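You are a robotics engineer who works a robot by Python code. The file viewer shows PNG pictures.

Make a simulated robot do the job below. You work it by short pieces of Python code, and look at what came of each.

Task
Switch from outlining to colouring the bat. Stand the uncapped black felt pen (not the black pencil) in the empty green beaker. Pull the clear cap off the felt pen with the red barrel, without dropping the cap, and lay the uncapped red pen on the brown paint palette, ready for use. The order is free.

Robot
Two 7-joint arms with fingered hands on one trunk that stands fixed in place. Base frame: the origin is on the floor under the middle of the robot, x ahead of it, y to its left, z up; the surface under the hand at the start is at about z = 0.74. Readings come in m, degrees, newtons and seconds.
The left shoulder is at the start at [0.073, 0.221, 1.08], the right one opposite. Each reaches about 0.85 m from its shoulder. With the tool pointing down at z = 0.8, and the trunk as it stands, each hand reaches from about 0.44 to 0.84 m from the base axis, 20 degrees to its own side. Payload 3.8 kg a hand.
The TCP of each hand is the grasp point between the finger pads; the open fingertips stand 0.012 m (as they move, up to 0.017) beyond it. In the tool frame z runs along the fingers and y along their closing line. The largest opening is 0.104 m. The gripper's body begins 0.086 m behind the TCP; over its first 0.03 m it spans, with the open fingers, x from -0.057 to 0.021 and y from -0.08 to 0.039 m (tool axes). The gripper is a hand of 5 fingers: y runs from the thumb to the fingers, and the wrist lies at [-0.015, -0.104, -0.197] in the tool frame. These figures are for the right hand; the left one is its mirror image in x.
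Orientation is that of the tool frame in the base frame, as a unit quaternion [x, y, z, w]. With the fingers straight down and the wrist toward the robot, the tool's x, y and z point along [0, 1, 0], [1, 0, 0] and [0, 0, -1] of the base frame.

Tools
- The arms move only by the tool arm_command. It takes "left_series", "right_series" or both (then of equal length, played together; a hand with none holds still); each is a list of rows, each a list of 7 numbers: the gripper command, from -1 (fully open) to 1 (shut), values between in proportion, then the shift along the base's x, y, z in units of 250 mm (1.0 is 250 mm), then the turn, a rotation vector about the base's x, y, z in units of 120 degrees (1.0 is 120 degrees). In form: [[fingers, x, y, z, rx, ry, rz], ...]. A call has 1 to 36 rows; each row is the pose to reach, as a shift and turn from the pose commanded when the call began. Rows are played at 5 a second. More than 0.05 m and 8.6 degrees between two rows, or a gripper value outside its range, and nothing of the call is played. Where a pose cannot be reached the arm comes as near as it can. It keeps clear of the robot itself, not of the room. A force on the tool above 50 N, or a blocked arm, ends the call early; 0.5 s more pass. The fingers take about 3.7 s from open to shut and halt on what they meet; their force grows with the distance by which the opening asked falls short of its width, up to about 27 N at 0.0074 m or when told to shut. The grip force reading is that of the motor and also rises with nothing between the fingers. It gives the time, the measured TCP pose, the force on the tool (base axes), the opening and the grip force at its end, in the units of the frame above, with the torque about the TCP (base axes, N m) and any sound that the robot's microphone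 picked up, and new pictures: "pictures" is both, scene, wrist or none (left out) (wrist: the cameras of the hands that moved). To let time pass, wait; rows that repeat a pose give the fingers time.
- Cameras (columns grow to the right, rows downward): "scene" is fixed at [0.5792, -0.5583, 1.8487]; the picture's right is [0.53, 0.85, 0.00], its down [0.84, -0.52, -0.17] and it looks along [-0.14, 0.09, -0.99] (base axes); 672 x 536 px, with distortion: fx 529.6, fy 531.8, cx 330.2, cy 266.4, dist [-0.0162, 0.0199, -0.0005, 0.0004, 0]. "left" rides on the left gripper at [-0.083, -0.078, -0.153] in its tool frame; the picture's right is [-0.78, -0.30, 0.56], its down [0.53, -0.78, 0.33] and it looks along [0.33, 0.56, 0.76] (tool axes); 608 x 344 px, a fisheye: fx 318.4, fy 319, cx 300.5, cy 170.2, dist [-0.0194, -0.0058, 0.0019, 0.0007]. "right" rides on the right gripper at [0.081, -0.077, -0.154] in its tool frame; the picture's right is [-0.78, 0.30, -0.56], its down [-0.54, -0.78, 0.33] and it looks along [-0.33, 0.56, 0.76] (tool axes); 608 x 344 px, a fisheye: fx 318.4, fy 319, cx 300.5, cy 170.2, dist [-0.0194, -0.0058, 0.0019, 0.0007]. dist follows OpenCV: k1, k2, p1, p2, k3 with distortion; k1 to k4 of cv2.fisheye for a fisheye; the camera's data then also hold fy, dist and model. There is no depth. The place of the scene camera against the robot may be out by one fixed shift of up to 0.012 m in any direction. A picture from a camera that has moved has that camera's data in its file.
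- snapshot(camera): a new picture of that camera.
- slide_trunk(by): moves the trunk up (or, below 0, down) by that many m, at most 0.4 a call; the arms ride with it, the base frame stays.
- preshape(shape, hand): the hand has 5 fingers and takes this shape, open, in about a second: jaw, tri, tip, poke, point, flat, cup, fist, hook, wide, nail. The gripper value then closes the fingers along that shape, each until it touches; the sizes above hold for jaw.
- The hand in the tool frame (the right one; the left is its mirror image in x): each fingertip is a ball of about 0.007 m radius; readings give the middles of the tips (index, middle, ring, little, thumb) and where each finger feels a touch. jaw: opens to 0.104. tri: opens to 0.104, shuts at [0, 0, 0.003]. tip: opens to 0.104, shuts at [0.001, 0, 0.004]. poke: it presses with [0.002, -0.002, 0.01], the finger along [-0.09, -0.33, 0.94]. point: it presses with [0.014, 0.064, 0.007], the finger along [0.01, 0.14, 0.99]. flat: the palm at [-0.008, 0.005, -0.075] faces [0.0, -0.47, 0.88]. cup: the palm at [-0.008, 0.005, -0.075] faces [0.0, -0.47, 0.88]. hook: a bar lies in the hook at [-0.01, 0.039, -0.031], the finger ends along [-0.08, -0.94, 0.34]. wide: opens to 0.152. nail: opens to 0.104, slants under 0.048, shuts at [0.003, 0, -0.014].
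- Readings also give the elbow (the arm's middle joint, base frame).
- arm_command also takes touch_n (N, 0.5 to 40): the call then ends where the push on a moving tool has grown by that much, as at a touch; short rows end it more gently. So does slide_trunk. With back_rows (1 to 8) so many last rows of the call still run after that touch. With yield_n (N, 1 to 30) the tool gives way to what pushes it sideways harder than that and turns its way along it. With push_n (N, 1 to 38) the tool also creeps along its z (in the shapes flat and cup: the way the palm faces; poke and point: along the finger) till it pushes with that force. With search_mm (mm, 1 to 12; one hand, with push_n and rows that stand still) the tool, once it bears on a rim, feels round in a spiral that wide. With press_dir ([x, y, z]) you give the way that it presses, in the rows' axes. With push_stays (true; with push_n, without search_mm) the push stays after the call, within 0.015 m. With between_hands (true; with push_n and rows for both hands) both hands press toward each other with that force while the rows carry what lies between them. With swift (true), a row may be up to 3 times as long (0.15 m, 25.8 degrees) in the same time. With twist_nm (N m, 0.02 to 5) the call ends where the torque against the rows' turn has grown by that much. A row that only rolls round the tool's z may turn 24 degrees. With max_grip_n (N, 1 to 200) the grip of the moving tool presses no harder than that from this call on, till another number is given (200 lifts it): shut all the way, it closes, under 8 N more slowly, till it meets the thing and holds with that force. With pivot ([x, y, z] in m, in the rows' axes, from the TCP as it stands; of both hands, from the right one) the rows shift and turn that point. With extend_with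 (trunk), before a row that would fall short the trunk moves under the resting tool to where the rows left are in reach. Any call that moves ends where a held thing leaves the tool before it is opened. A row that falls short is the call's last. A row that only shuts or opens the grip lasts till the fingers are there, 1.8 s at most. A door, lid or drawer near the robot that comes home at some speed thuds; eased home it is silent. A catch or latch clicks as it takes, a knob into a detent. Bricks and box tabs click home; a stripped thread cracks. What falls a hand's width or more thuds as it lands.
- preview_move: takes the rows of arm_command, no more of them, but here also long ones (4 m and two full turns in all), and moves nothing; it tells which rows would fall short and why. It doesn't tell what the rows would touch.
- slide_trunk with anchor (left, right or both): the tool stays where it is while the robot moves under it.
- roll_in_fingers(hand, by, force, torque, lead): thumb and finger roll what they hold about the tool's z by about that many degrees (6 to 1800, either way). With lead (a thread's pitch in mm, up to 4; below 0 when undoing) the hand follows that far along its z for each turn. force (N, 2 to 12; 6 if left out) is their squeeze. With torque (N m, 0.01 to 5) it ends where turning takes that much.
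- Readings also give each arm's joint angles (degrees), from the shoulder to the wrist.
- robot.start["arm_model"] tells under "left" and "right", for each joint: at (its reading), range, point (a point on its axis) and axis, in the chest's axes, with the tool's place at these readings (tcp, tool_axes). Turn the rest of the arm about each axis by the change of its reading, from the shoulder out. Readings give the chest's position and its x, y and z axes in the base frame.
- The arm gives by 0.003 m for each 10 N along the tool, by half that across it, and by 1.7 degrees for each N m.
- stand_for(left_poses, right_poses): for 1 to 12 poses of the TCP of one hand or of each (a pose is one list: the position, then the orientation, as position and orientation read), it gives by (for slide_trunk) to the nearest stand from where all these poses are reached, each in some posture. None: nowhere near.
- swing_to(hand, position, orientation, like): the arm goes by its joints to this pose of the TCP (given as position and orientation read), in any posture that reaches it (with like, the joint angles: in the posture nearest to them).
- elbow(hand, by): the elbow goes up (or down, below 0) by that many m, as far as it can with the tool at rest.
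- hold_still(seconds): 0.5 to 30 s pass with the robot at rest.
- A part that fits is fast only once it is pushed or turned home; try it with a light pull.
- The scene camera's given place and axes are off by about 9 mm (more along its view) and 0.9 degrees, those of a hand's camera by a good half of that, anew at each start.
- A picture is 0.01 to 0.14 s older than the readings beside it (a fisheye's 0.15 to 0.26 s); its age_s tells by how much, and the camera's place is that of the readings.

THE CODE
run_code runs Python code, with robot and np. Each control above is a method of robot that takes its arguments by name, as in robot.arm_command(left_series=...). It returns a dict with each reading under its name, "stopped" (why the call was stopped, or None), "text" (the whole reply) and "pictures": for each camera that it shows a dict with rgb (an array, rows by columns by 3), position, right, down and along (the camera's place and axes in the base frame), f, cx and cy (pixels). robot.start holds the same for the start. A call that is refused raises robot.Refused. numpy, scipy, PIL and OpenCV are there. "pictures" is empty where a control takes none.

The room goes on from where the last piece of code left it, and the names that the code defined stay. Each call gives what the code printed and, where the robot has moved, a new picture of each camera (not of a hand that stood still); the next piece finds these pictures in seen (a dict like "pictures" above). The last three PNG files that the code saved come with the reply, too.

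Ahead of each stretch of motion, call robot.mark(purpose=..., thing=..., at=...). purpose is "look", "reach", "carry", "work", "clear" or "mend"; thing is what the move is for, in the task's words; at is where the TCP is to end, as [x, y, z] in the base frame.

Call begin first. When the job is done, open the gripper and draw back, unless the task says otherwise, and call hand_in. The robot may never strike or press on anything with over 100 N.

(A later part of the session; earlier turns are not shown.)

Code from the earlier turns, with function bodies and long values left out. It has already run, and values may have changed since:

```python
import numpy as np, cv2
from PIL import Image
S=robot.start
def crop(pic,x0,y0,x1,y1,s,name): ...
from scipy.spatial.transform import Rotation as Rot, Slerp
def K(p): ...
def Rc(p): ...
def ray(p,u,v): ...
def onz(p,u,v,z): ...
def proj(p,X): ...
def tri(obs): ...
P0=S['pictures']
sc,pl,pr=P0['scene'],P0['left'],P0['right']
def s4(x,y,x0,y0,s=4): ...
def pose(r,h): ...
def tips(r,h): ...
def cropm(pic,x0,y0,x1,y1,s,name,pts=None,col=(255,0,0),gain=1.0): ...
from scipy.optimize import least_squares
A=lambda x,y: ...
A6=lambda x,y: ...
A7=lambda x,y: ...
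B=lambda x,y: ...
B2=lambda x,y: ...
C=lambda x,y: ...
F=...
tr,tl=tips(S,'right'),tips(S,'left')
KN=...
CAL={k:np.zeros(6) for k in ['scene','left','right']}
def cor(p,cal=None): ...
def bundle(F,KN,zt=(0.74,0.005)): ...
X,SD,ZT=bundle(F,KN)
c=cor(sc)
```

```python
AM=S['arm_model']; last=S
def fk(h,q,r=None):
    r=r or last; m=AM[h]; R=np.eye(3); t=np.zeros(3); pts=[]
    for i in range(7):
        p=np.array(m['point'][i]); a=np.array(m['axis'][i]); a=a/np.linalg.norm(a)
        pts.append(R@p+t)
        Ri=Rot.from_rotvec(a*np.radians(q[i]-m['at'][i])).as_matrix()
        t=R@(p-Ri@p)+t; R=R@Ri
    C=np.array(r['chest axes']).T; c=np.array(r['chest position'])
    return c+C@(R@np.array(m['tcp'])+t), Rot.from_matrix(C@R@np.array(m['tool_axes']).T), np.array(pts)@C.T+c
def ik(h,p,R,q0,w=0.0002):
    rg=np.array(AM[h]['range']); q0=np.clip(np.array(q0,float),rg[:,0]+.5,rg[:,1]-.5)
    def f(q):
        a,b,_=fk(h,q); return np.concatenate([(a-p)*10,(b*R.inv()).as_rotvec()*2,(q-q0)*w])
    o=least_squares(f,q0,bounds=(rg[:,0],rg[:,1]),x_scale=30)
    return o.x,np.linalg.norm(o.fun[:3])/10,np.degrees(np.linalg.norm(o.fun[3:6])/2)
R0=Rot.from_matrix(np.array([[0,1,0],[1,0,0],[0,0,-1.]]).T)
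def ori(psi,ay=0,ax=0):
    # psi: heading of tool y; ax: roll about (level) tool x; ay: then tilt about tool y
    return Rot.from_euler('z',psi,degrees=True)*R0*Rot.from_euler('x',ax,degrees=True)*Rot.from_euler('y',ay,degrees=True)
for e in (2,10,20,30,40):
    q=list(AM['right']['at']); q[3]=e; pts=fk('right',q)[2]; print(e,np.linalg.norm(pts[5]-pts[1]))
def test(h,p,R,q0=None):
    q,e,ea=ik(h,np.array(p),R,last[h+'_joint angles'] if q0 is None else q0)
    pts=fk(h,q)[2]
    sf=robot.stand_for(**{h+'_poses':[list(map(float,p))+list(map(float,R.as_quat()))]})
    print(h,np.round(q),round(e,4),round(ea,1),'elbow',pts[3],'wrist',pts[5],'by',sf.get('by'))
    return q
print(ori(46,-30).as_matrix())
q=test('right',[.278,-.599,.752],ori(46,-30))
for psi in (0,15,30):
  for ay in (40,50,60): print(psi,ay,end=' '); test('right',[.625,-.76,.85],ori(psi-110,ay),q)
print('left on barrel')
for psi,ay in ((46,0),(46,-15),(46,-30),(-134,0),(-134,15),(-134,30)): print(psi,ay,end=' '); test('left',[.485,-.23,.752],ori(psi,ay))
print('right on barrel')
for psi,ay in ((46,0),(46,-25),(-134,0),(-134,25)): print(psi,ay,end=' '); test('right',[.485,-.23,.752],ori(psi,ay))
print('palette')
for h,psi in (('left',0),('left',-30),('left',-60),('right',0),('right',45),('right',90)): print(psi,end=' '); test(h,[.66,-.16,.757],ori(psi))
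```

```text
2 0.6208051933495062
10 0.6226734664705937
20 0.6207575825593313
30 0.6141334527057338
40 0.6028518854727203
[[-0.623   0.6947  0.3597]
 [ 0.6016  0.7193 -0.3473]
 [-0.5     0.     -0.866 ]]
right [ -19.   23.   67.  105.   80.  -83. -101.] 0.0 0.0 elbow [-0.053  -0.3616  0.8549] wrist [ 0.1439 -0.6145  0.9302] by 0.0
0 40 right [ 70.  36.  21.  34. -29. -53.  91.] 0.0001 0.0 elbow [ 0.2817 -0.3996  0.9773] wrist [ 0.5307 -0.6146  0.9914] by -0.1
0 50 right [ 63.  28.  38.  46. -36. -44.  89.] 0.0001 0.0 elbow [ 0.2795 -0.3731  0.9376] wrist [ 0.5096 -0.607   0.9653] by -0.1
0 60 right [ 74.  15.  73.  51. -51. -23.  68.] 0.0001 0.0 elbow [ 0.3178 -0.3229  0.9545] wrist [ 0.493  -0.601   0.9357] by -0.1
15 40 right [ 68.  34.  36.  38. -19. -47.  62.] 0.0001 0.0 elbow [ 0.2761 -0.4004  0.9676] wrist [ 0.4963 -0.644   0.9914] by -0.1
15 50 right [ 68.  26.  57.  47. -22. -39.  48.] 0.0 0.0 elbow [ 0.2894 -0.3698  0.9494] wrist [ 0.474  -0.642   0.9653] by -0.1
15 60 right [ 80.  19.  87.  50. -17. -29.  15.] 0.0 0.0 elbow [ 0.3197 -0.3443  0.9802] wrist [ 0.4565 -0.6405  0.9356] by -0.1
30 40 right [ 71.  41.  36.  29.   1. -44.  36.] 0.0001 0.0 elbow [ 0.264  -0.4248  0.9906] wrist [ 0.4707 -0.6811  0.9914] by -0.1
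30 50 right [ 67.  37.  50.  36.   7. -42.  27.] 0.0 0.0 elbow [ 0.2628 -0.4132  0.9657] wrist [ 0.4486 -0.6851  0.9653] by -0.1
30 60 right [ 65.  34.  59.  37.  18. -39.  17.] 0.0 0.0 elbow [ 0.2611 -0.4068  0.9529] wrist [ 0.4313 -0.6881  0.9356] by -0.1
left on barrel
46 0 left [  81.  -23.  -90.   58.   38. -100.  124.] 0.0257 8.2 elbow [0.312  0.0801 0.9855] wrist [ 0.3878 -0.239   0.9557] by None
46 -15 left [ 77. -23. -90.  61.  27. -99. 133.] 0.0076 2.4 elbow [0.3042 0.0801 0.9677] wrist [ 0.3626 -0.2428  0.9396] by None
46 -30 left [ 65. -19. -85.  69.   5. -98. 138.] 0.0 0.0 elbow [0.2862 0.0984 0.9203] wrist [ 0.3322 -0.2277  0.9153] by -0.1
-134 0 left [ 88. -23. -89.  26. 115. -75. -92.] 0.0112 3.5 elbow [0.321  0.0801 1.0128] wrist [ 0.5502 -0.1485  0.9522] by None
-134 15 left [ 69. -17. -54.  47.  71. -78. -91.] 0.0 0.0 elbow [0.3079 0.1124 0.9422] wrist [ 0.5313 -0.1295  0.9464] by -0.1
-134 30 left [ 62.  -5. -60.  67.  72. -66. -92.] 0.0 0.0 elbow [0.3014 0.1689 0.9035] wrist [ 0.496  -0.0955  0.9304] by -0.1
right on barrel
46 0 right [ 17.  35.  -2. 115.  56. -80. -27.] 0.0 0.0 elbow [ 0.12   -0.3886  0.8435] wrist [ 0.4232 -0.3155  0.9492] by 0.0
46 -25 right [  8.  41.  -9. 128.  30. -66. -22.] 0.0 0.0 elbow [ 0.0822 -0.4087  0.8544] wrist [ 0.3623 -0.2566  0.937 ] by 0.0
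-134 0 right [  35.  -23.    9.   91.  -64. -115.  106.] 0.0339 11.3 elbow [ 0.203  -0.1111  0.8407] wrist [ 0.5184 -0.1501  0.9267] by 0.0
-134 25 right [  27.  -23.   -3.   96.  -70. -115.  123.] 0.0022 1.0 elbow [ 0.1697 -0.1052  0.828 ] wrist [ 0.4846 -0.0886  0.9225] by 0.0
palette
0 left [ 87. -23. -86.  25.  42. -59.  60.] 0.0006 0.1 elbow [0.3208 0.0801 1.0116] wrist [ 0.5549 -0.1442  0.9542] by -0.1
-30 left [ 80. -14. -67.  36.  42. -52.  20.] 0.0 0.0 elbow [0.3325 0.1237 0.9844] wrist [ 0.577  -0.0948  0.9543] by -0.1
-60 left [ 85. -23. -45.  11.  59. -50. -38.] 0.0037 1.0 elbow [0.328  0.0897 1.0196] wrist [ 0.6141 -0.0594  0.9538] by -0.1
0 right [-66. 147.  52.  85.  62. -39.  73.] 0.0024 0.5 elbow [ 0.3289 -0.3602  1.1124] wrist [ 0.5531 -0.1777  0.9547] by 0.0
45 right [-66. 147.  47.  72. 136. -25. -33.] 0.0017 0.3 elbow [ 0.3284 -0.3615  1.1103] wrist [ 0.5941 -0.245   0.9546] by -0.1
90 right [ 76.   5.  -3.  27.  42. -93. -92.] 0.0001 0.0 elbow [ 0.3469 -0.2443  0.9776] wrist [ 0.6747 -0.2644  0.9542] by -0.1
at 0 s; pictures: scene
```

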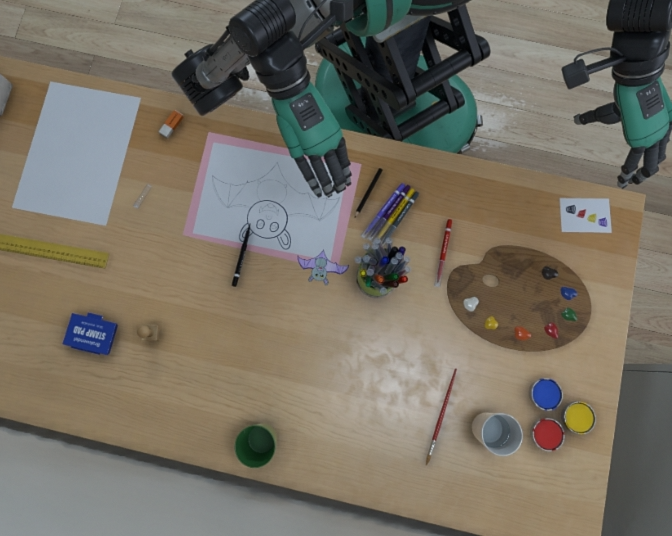

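```python
from scipy.interpolate import PchipInterpolator, CubicSpline
G={'left':-1.0,'right':-1.0}
def gw(w): return float(np.clip(1-2*w/0.104,-1,1))
def path(h,way,g=None,n=None,v=0.035,w=6.5,gspan=(0,1),r=None):
    # way: list of (pos,Rot); eased, flowing path from the present pose
    p0,Q0=pose(r or last,h); ps=[p0]+[np.array(a,float) for a,b in way]; Qs=[Q0]+[b if b is not None else Q0 for a,b in way]
    L=[max(np.linalg.norm(ps[i+1]-ps[i])/v,np.degrees((Qs[i+1]*Qs[i].inv()).magnitude())/w,1e-3) for i in range(len(way))]
    s=np.concatenate([[0],np.cumsum(L)]); T=s[-1]; s=s/T
    f=PchipInterpolator(s,np.array(ps)); sl=Slerp(s,Rot.concatenate(Qs))
    n=n or max(2,int(np.ceil(T*1.25))+1); rows=[]; g0=G[h]; g=g0 if g is None else g; a=0.2
    for i in range(1,n+1):
        t=i/n; u=(t*t/(2*a) if t<a else (1-a-(1-t)**2/(2*a) if t>1-a else t-a/2))/(1-a); u=min(max(u,0),1)
        k=np.clip((t-gspan[0])/(gspan[1]-gspan[0]),0,1)
        rows.append([float(g0+(g-g0)*k)]+list(map(float,(f(u)-p0)/.25))+list(map(float,np.degrees((sl(u)*Q0.inv()).as_rotvec())/120)))
    return rows
def show(r,hs):
    print('t',r['t'],'stopped',r['stopped'])
    for l in r['text'].split('\n'):
        if any(l.startswith(h) for h in hs) or not l.startswith(('left','right','t:','chest axes','trunk travel')): print(l)
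def go(left=None,right=None,**kw):
    global last
    a={}
    if left: a['left_series']=left; G['left']=left[-1][0]
    if right: a['right_series']=right; G['right']=right[-1][0]
    last=robot.arm_command(**a,**kw); show(last,[h for h,x in (('left',left),('right',right)) if x]); return last
def snap(c):
    p=robot.snapshot(camera=c)['pictures'][c]; p['cam']=c; return p
bt,bb=np.array([.2376,-.5599,.7487]),np.array([.3352,-.6552,.7487]); u=(bt-bb)/np.linalg.norm(bt-bb)
psi=np.degrees(np.arctan2(u[1],u[0]))-90; Rb=ori(psi,-30); Gb=bb+0.081*u
hov=Gb+[0,0,0.05]
rows=path('right',[(hov,Rb)],g=gw(0.032))
pv=robot.preview_move(right_series=rows); print(len(rows),pv['text'])
robot.mark(purpose='reach',thing='uncapped black felt pen',at=list(map(float,Gb)))
last=robot.preshape(shape='tip',hand='right'); show(last,['right'])
r1=go(right=path('right',[(hov,Rb)],g=gw(0.032)))
```

```text
13 every row is in reach
right fingertips at the last pose, as now bent (base frame): [[0.315, -0.555, 0.793], [0.326, -0.565, 0.801], [0.335, -0.574, 0.813], [0.336, -0.578, 0.837], [0.236, -0.642, 0.798]]
t 0.9 stopped None
right_position: [0.2944, -0.409, 1.0641]
right_orientation: [0.707, 0.707, 0.001, 0.0]
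right_contact_force: [0.6, 0.4, 0.6]
right_ft_torque: [0.02, -0.01, 0.0]
right_gripper_width: 0.1033
right_finger_force: 0.0
right_shape: tip
right_fingertips: [[0.0, 0.0575, 0.0031], [-0.0088, -0.0035, -0.0421], [-0.0251, -0.0075, -0.05], [-0.0359, -0.0102, -0.0565], [-0.0001, -0.0596, 0.0023]]
right_joint angles: [-5.8, 62.5, 79.2, 134.4, 93.2, -115.2, 19.1]
right_elbow: [0.0423, -0.4928, 0.9738]
chest position: [0.0338, 0.0001, 1.0882]
t 4.2 stopped None
right_position: [0.2773, -0.599, 0.7985]
right_orientation: [0.367, 0.893, -0.097, 0.241]
right_contact_force: [0.0, -0.1, -0.5]
right_ft_torque: [-0.01, 0.02, -0.02]
right_gripper_width: 0.0283
right_finger_force: 0.0
right_shape: tip
right_fingertips: [[0.0011, 0.0152, 0.0017], [-0.0091, -0.0039, -0.0481], [-0.025, -0.0078, -0.0552], [-0.0355, -0.0083, -0.0633], [0.0002, -0.0164, 0.0015]]
right_joint angles: [-23.7, 27.3, 70.4, 108.3, 84.6, -83.0, -94.9]
right_elbow: [-0.0686, -0.3802, 0.875]
right joints allow a turn about the tool's z of: [90.0, -130.0]
chest position: [0.0338, 0.0, 1.0884]
at 4 s; pictures: scene, right
```

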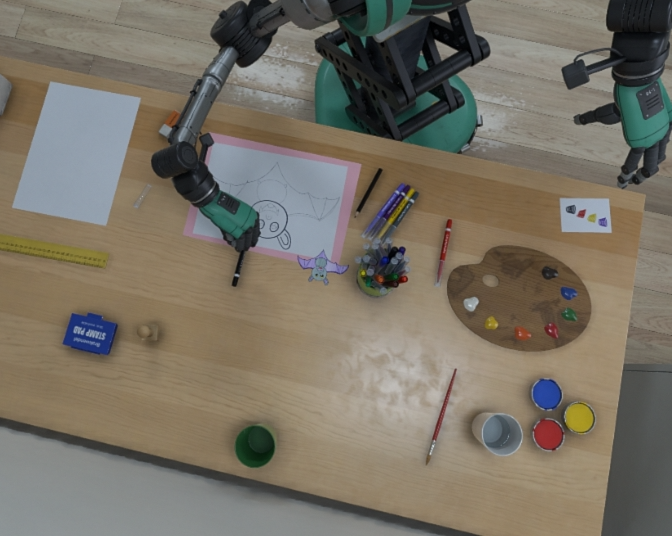

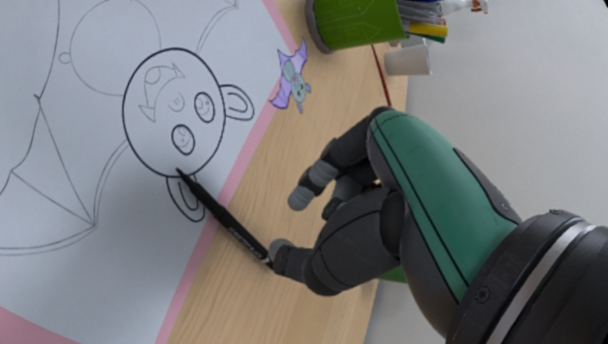

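```python
pr1=snap('right'); sc1=snap('scene')
pts=np.vstack([tips(r1,'right')[[0,4]],bt,bb,Gb]+[X[n] for n in ('eye1','eye2','bt','bw1','bw2','wing')])
cropm(cor(pr1),140,120,360,300,5,'a.png',pts,gain=1.5)
cropm(cor(pr1),140,0,360,170,5,'b.png',pts,gain=1.5)
cropm(cor(pr1),0,30,220,260,5,'c.png',pts,gain=1.5)
```

```text
at 4 s; pictures: a.png, b.png, c.png
```

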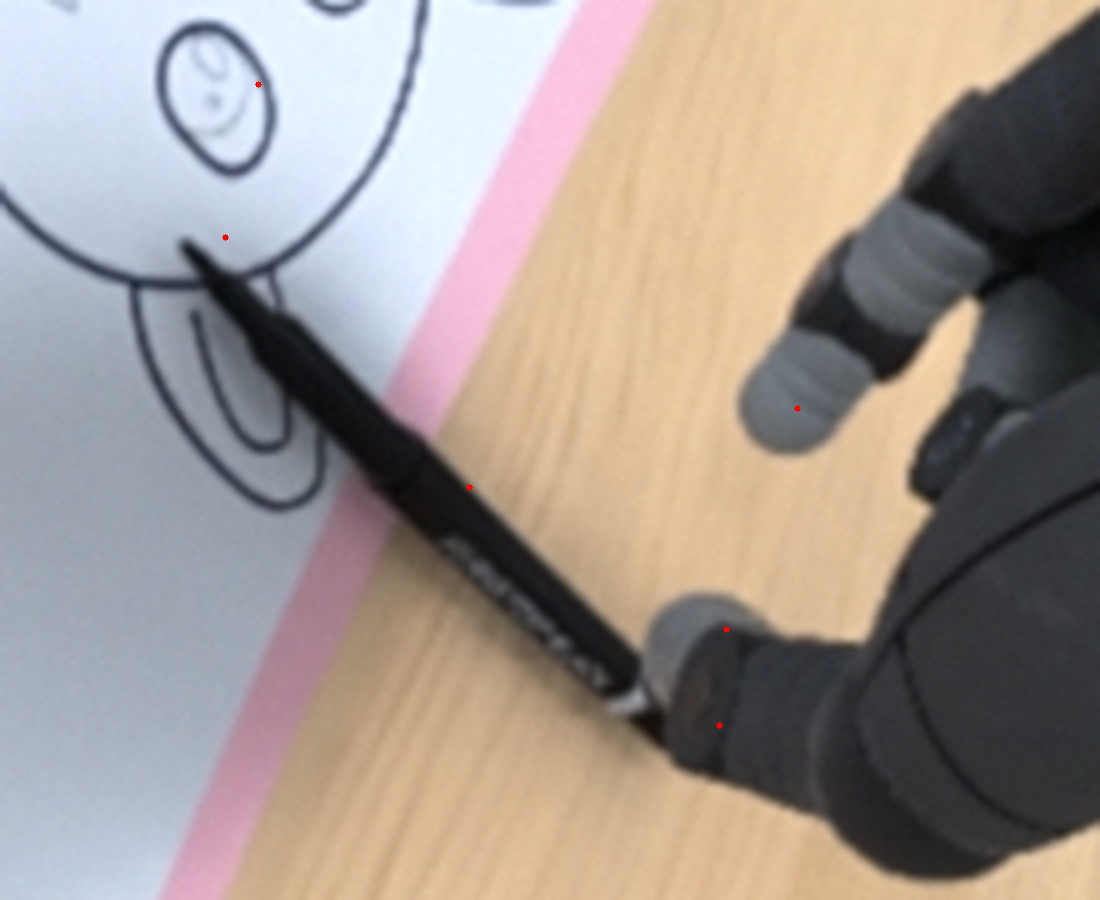

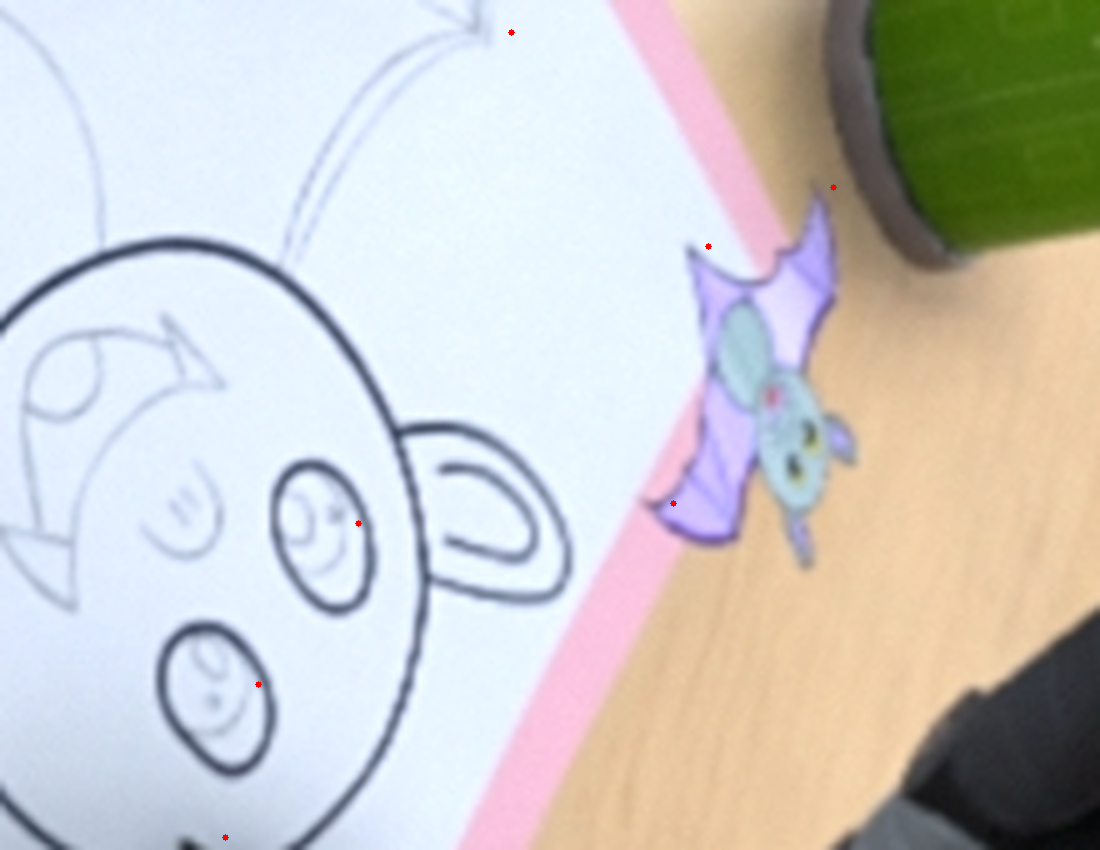

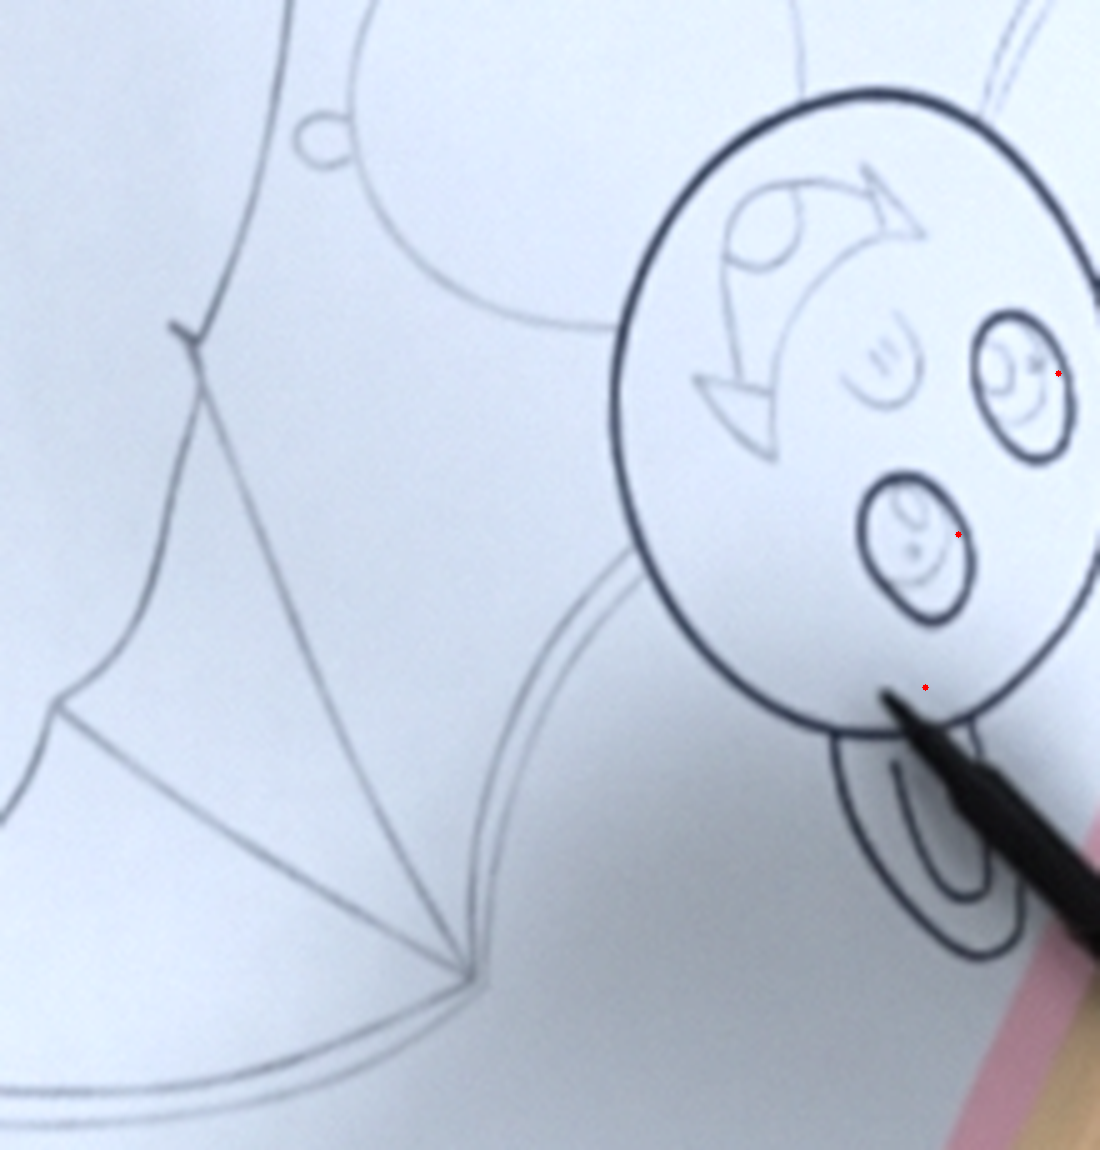

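```python
Da=lambda x,y:(pr1,*s4(x,y,140,120,5)); Db=lambda x,y:(pr1,*s4(x,y,140,0,5)); Dc=lambda x,y:(pr1,*s4(x,y,0,30,5))
F['eye1'][1].append(Db(323,537)); F['eye2'][1].append(Db(216,697)); F['bt'][1].append(Db(688,244)); F['bw1'][1].append(Db(814,184)); F['bw2'][1].append(Db(643,499)); F['wing'][1].append(Db(483,34))
F['wingL']=(0,[A6(167,524),Dc(474,980)]); F['wingL2']=(0,[A6(183,387),Dc(57,706)]); F['wingL3']=(0,[A6(285,371),Dc(192,342)])
F['btip']=(0.005,[A6(300,620),Da(181,240)]); F['bring']=(0.007,[A6(221,932),Da(630,703)])
t1=tips(r1,'right'); KN+= [(t1[0],Da(790,402),2),(t1[4],Da(710,655),4)]
X,SD,ZT=bundle(F,KN)
for n in ('btip','bring','rbutt','rcap0','rcap1','hole'): print(n,X[n],SD[n])
c=cor(pr1)
for n,(x,y) in dict(tip=(181,240),step=(400,460),mid=(520,590),ring=(630,700)).items(): print(n,onz(c,*Da(x,y)[1:],ZT+.005))
print('butt',onz(cor(sc),*s4(204,998,200,120,6),ZT+.005))
print('dia',np.linalg.norm(ray(c,*Da(440,548)[1:])[1]-ray(c,*Da(485,505)[1:])[1])*np.linalg.norm(c['position']-Gb))
```

```text
cost 32.81349806135843 224 table 0.739818539357877 0.0014440013070325932
scene [-0.0096 -0.0053  0.0168] [ 0.1848 -0.2355  0.0574]
left [-0.0047  0.0048  0.0138] [-0.3    -0.5775 -0.24  ]
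right [ 0.0042  0.0014 -0.006 ] [-0.1827  0.0681  0.3228]
known res [-0.4317 -0.098  -0.4022 -0.6128 -0.2312 -0.4411 -0.3801 -0.1462 -0.4111  0.4318 -0.0191  0.0885 -0.0919  0.4507 -0.8087 -0.1629  0.4869 -0.1861 -0.7828
 -0.4443 -0.0101  0.1524  0.3884 -1.4196]
btip [ 0.2352 -0.5605  0.7449] [0.0019 0.0009 0.0018]
bring [ 0.315  -0.6444  0.7457] [0.0021 0.001  0.0016]
rbutt [ 0.4522 -0.1985  0.746 ] [0.0014 0.0012 0.002 ]
rcap0 [ 0.5179 -0.2631  0.7473] [0.0015 0.0012 0.002 ]
rcap1 [ 0.5573 -0.3015  0.7461] [0.0016 0.0013 0.002 ]
hole [ 0.6053 -0.1988  0.7429] [0.0016 0.0014 0.002 ]
tip [ 0.2353 -0.5604  0.7448]
step [ 0.2694 -0.594   0.7448]
mid [ 0.2916 -0.6187  0.7448]
ring [ 0.3159 -0.6449  0.7448]
butt [ 0.3331 -0.6577  0.7448]
dia 0.008815361200475078
at 4 s; pictures: none, as the robot has not moved
```

```python
def rows_to(h,pts,R=None,g=None):
    p0,Q0=pose(last,h); rv=np.zeros(3) if R is None else np.degrees((R*Q0.inv()).as_rotvec())/120
    return [[float(G[h] if g is None else g)]+list(map(float,(np.array(p)-p0)/.25))+list(map(float,rv)) for p in pts]
Rb=ori(44.5,-30); Gb=np.array([.2762,-.6016,.7485])
zs=[.793,.788,.783,.778,.773,.768,.763,.758,.755,.753,.7515,.7505,.7495,.7485,.7475,.7465,.7455]
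p0=pose(last,'right')[0]
pts=[list(p0[:2]+(Gb[:2]-p0[:2])*min(1,(i+1)/4))+[z] for i,z in enumerate(zs)]
r2=go(right=rows_to('right',pts,Rb),touch_n=2.5)
pr2=snap('right'); cropm(cor(pr2),190,130,370,300,5,'a.png',tips(r2,'right')[[0,4]],gain=1.5)
print(tips(r2,'right'))
```

```text
t 7.3 stopped stopped in row 13 (right hand): the force on the tool changed by as much as was asked; the commanded pose now lies on the row's line, as far along as the tool got
right_position: [0.2757, -0.6018, 0.753]
right_orientation: [0.369, 0.892, -0.102, 0.239]
right_contact_force: [0.5, -0.2, 1.5]
right_ft_torque: [0.0, -0.05, -0.03]
right_gripper_width: 0.032
right_finger_force: 0.0
right_shape: tip
right_fingertips: [[-0.0002, 0.0227, 0.0043], [-0.0099, -0.0039, -0.0467], [-0.0253, -0.0066, -0.0565], [-0.0347, -0.0078, -0.0619], [0.0002, -0.0239, 0.0027]]
right_touch: [[0.0025, 0.0251, 0.0125], -, -, -, -]
right_joint angles: [-22.9, 24.4, 66.2, 104.9, 82.0, -78.9, -100.2]
right_elbow: [-0.0663, -0.3672, 0.8676]
right joints allow a turn about the tool's z of: [80.0, -140.0]
chest position: [0.0337, 0.0002, 1.0884]
stopped in row 13 (right hand): the force on the tool changed by as much as was asked; the commanded pose now lies on the row's line, as far along as the tool got
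[[ 0.2934 -0.5874  0.7493]
 [ 0.2626 -0.5938  0.7984]
 [ 0.2667 -0.6016  0.8146]
 [ 0.2697 -0.6063  0.824 ]
 [ 0.2596 -0.6195  0.7507]]
at 7 s; pictures: scene, right, a.png
```

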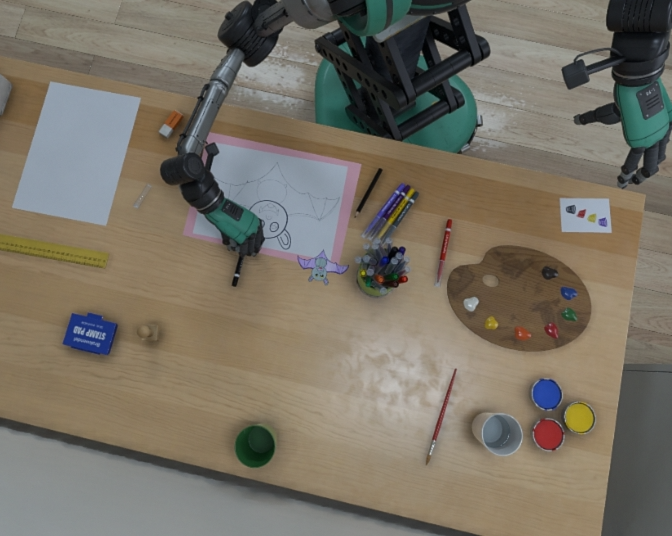

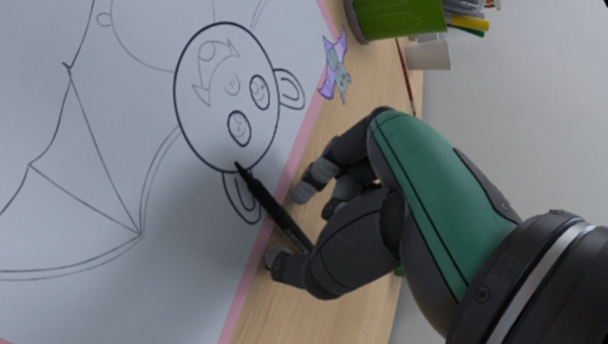

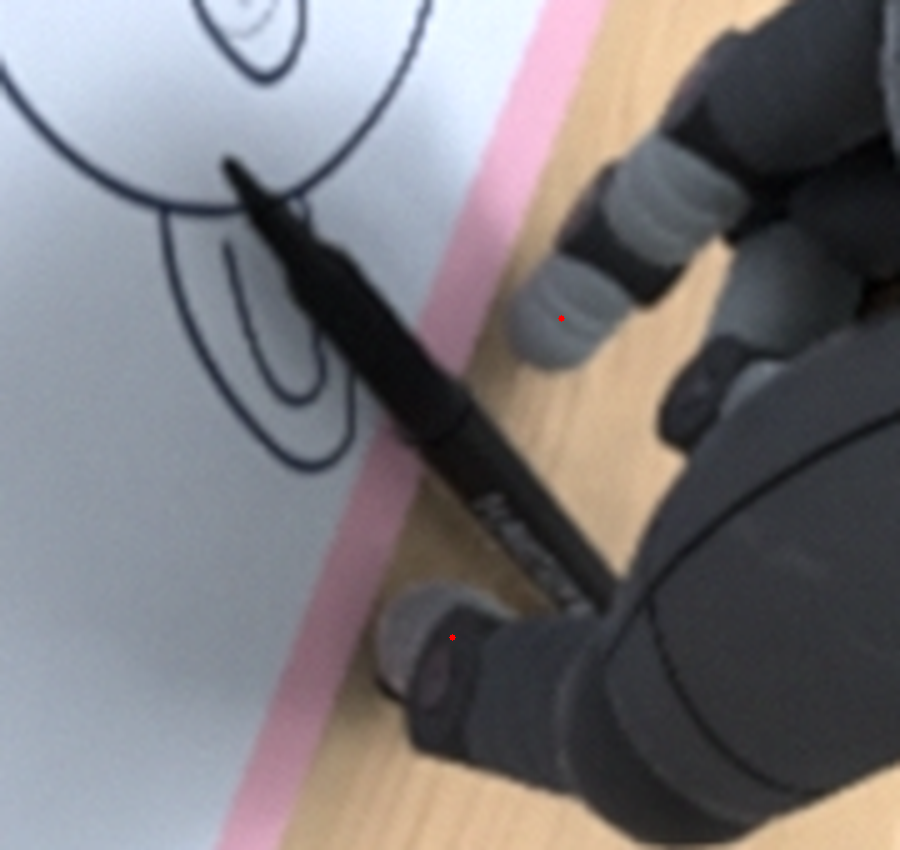

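```python
z6=[0,0,0,0,0,0]
r3=go(right=[[gw(0.016)]+z6]*3+[[1.0]+z6]*3,push_n=3,press_dir=[0,0,-1],max_grip_n=10)
pr3=snap('right'); cropm(cor(pr3),190,130,370,300,5,'a.png',tips(r3,'right')[[0,4]],gain=1.5)
print(tips(r3,'right'))
```

```text
t 10.0 stopped None
right_position: [0.2755, -0.6013, 0.7529]
right_orientation: [0.369, 0.892, -0.102, 0.239]
right_contact_force: [0.1, 0.1, 2.8]
right_mean force: [0.07, 0.21, 3.33]
right_ft_torque: [0.0, -0.05, 0.01]
right_gripper_width: 0.0111
right_finger_force: 5.0
right_shape: tip
right_fingertips: [[0.0015, 0.0078, 0.0026], [-0.0078, -0.0032, -0.053], [-0.025, -0.0065, -0.0612], [-0.0366, -0.0082, -0.0656], [0.0006, -0.0119, 0.0017]]
right_touch: [[0.003, 0.0042, 0.0051], -, -, -, [0.0025, -0.0054, 0.0047]]
right_joint angles: [-22.9, 24.3, 66.2, 105.0, 81.9, -78.9, -100.2]
right_elbow: [-0.0663, -0.3672, 0.8676]
right joints allow a turn about the tool's z of: [80.0, -140.0]
chest position: [0.0336, 0.0005, 1.0884]
[[ 0.281  -0.5958  0.7499]
 [ 0.2594 -0.5893  0.8027]
 [ 0.2647 -0.5992  0.8184]
 [ 0.2691 -0.6059  0.8281]
 [ 0.2673 -0.61    0.7512]]
at 10 s; pictures: scene, right, a.png
```

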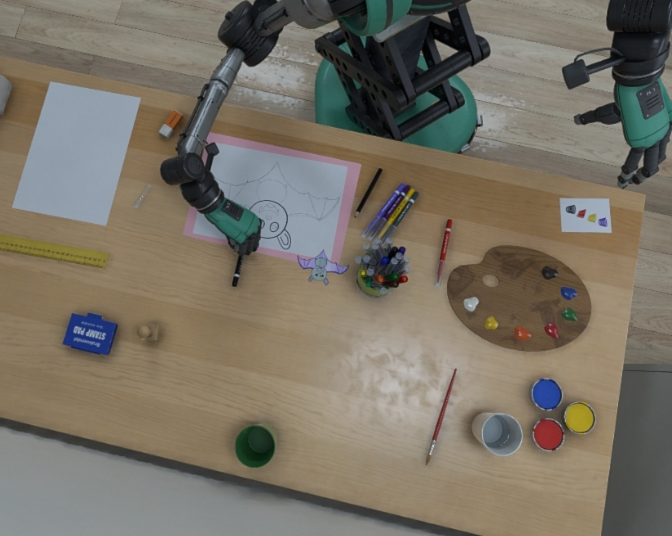

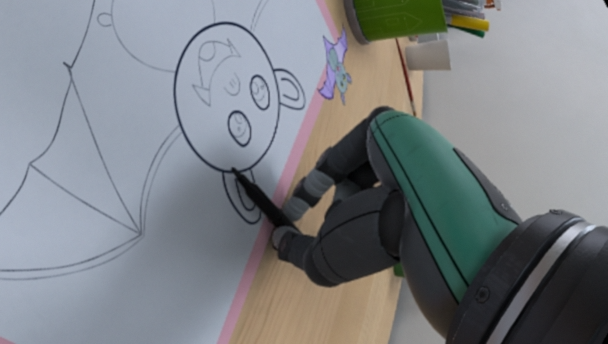

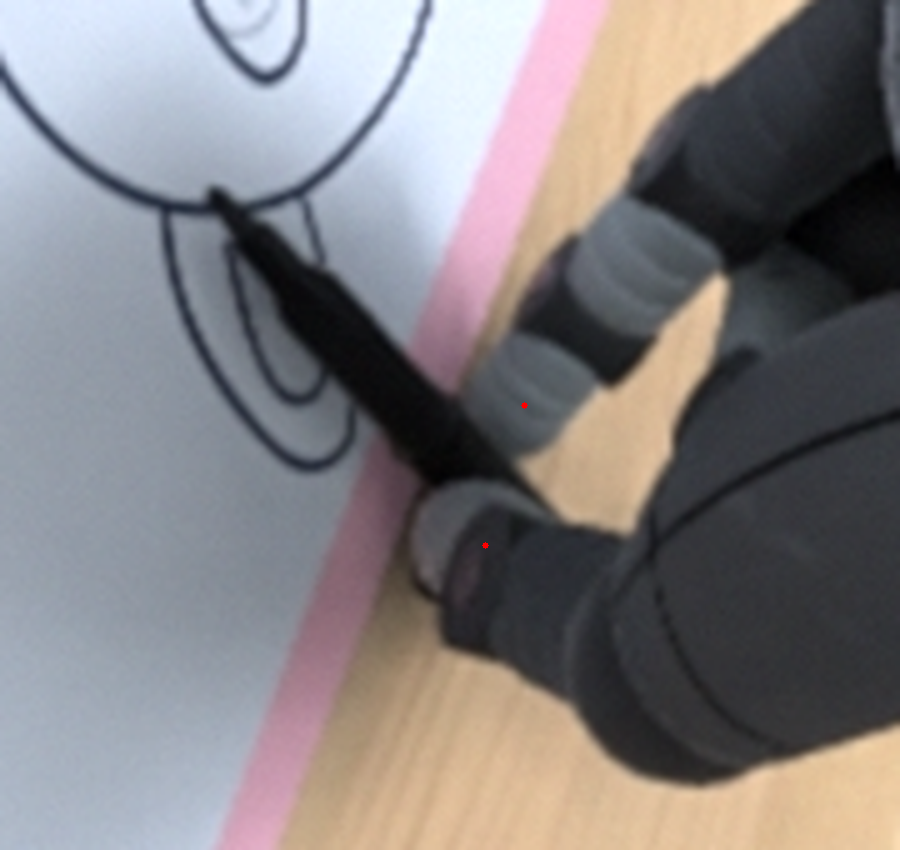

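```python
robot.mark(purpose='carry',thing='black felt pen to the empty green beaker',at=[.625,-.762,.85])
r4=go(right=[[1.0,0,0,z/.25,0,0,0] for z in (.004,.011,.019,.028,.040,.052,.06)])
pr4=snap('right'); cropm(cor(pr4),190,130,370,300,5,'a.png',tips(r4,'right')[[0,4]],gain=1.5)
```

```text
t 11.2 stopped stopped in row 5 (right hand): the held thing left the tool; the commanded pose is now the measured one
right_position: [0.2762, -0.6009, 0.7768]
right_orientation: [0.37, 0.892, -0.101, 0.237]
right_contact_force: [-0.8, 0.1, -0.4]
right_ft_torque: [0.02, -0.02, -0.02]
right_gripper_width: 0.0001
right_finger_force: 2.8
right_shape: tip
right_fingertips: [[0.0011, 0.006, 0.0041], [-0.0086, -0.0044, -0.0475], [-0.0249, -0.0064, -0.055], [-0.0369, -0.0087, -0.0617], [-0.0005, -0.0084, 0.0034]]
right_joint angles: [-23.5, 25.9, 68.5, 107.1, 83.0, -81.0, -97.0]
right_elbow: [-0.068, -0.3755, 0.8716]
right joints allow a turn about the tool's z of: [80.0, -140.0]
chest position: [0.0337, 0.0001, 1.0884]
stopped in row 5 (right hand): the held thing left the tool; the commanded pose is now the measured one
at 11 s; pictures: scene, right, a.png
```

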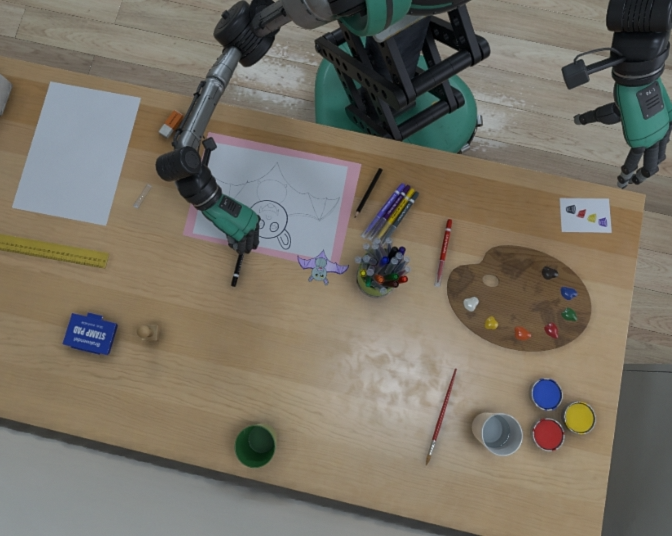

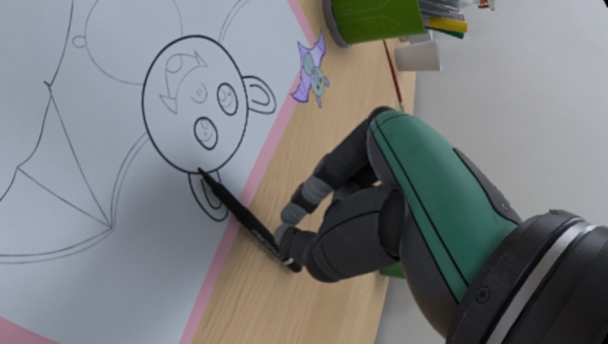

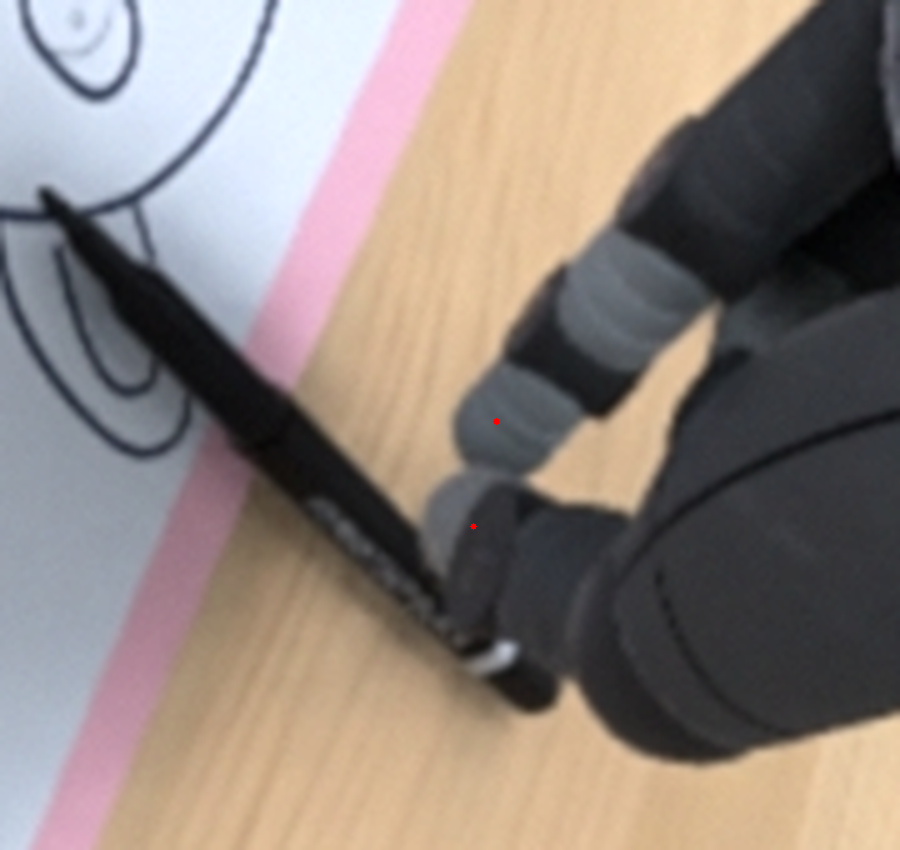

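```python
ZT=0.7405
c=cor(pr4); E=lambda x,y:s4(x,y,190,130,5)
pp={n:onz(c,*E(x,y),ZT+.005) for n,(x,y) in dict(tip=(41,189),step=(262,418),ring=(488,654),butt=(541,697)).items()}; print(pp)
u=pp['tip']-pp['butt']; u/=np.linalg.norm(u); psi=np.degrees(np.arctan2(u[1],u[0]))-90; print(psi)
Gb=pp['step']-0.011*u; Rb=ori(psi,-15)
tcp=Gb-Rb.apply([0.003,-0.001,-0.010]); print(Gb,tcp)
robot.mark(purpose='mend',thing='uncapped black felt pen (grip anew with the nails)',at=list(map(float,tcp)))
last=robot.preshape(shape='nail',hand='right'); G['right']=-1.0
rows=path('right',[([tcp[0],tcp[1],.764],Rb)],n=8)
for r_ in rows: r_[0]=gw(0.021)
r5=go(right=rows)
pr5=snap('right'); cropm(cor(pr5),190,130,370,300,5,'a.png',tips(r5,'right')[[0,4]],gain=1.5); print(tips(r5,'right'))
```

```text
{'tip': array([ 0.2341, -0.5626,  0.7455]), 'step': array([ 0.268 , -0.5956,  0.7455]), 'ring': array([ 0.316 , -0.6455,  0.7455]), 'butt': array([ 0.3311, -0.6591,  0.7455])}
45.14144248738495
[ 0.2758 -0.6034  0.7455] [ 0.2804 -0.6066  0.7366]
t 14.6 stopped None
right_position: [0.2807, -0.6069, 0.7653]
right_orientation: [0.378, 0.916, -0.049, 0.121]
right_contact_force: [0.4, 0.2, -0.7]
right_ft_torque: [0.01, 0.02, -0.01]
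right_gripper_width: 0.0212
right_finger_force: 0.0
right_shape: nail
right_fingertips: [[0.003, 0.0158, -0.0138], [-0.0099, -0.0041, -0.0482], [-0.0251, -0.0071, -0.0559], [-0.0357, -0.0076, -0.0611], [0.0021, -0.0192, -0.0143]]
right_joint angles: [-22.2, 37.2, 64.1, 95.3, 85.6, -88.6, -88.6]
right_elbow: [-0.0406, -0.4184, 0.8922]
right joints allow a turn about the tool's z of: [340.0, -120.0]
chest position: [0.0338, 0.0, 1.0884]
[[ 0.2872 -0.5911  0.7779]
 [ 0.2757 -0.6078  0.8144]
 [ 0.2825 -0.6189  0.8258]
 [ 0.2885 -0.6255  0.8335]
 [ 0.2631 -0.6165  0.7785]]
at 15 s; pictures: scene, right, a.png
```

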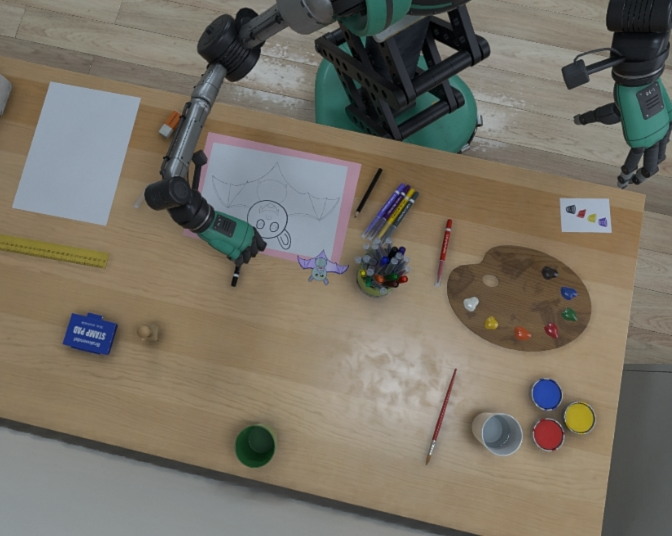

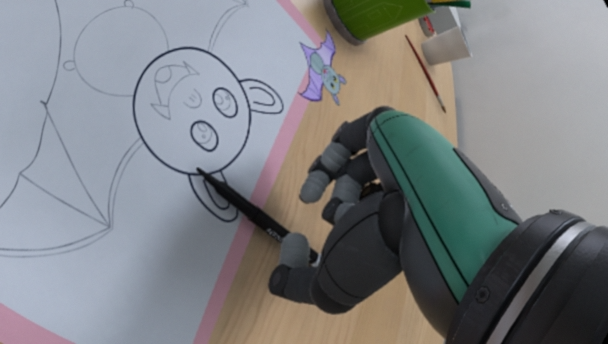

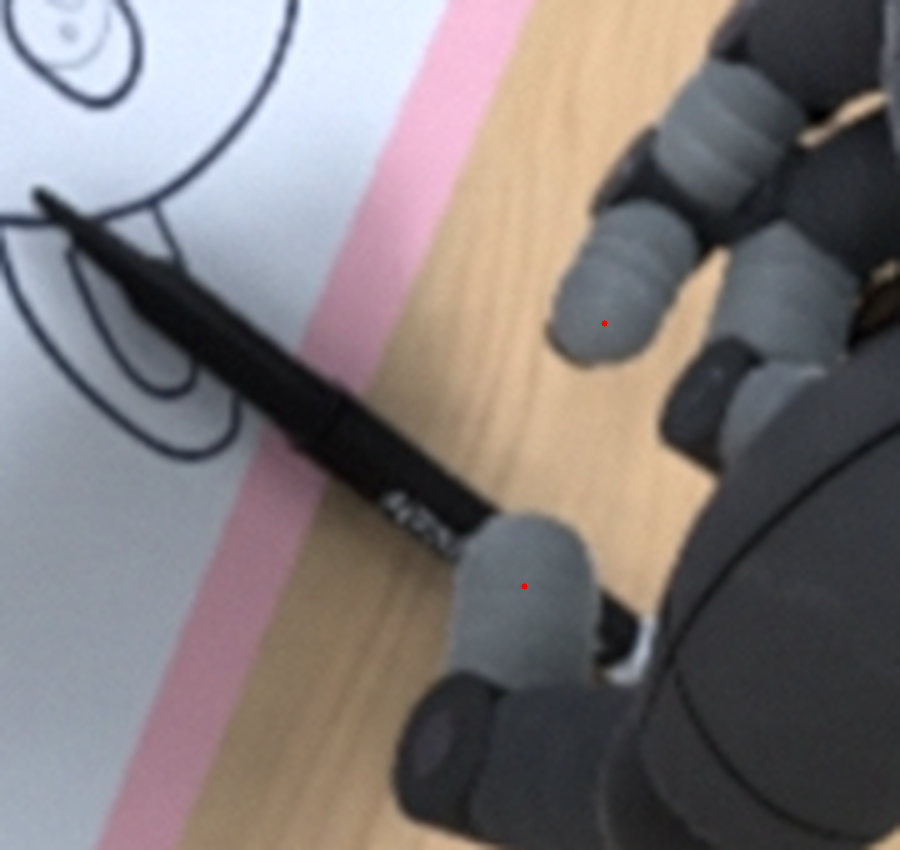

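```python
dz=[.005,.01,.015,.02,.023,.025,.0265,.028,.029,.03,.031,.032,.033]
r6=go(right=[[G['right'],.0005/.25,.0005/.25,-z/.25,0,0,0] for z in dz],touch_n=2.5); print(tips(r6,'right')[[0,4]])
r7=go(right=[[G['right']]+z6]+[[1.0]+z6]*3,push_n=3,press_dir=[0,0,-1],max_grip_n=5)
pr7=snap('right'); cropm(cor(pr7),190,130,370,300,5,'a.png',tips(r7,'right')[[0,4]],gain=1.5); print(tips(r7,'right')[[0,4]])
```

```text
t 17.8 stopped stopped in row 13 (right hand): the force on the tool changed by as much as was asked; the commanded pose now lies on the row's line, as far along as the tool got
right_position: [0.2811, -0.6065, 0.7357]
right_orientation: [0.378, 0.916, -0.049, 0.122]
right_contact_force: [-0.9, 0.8, 0.9]
right_ft_torque: [0.06, -0.02, 0.02]
right_gripper_width: 0.0206
right_finger_force: 0.2
right_shape: nail
right_fingertips: [[0.0032, 0.0166, -0.0141], [-0.0087, -0.0043, -0.0464], [-0.0251, -0.0078, -0.0548], [-0.0357, -0.0076, -0.0611], [0.0021, -0.0192, -0.0143]]
right_touch: [[0.0065, 0.0134, -0.0075], -, -, -, -]
right_joint angles: [-21.2, 35.7, 61.0, 92.8, 84.2, -85.9, -91.7]
right_elbow: [-0.0351, -0.4152, 0.8868]
right joints allow a turn about the tool's z of: [330.0, -120.0]
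chest position: [0.0336, 0.0003, 1.0884]
stopped in row 13 (right hand): the force on the tool changed by as much as was asked; the commanded pose now lies on the row's line, as far along as the tool got
[[ 0.288  -0.59    0.7485]
 [ 0.2635 -0.6161  0.7489]]
t 20.1 stopped None
right_position: [0.2808, -0.6061, 0.7358]
right_orientation: [0.378, 0.916, -0.049, 0.122]
right_contact_force: [-0.1, 0.0, 3.4]
right_mean force: [0.57, 0.07, 2.78]
right_ft_torque: [0.03, 0.02, -0.01]
right_gripper_width: 0.0055
right_finger_force: 5.1
right_shape: nail
right_fingertips: [[0.0048, 0.0075, -0.0143], [-0.0087, -0.0034, -0.0569], [-0.0249, -0.0054, -0.0637], [-0.0372, -0.0059, -0.0691], [0.0028, -0.0131, -0.0151]]
right_touch: [[0.0039, 0.0037, -0.0102], -, -, -, [0.003, -0.0069, -0.0123]]
right_joint angles: [-21.3, 35.6, 61.0, 93.0, 84.2, -85.9, -91.7]
right_elbow: [-0.0393, -0.4129, 0.889]
right joints allow a turn about the tool's z of: [330.0, -120.0]
chest position: [0.0336, 0.0004, 1.0884]
[[ 0.2801 -0.5949  0.7484]
 [ 0.2668 -0.6107  0.7496]]
at 20 s; pictures: scene, right, a.png
```

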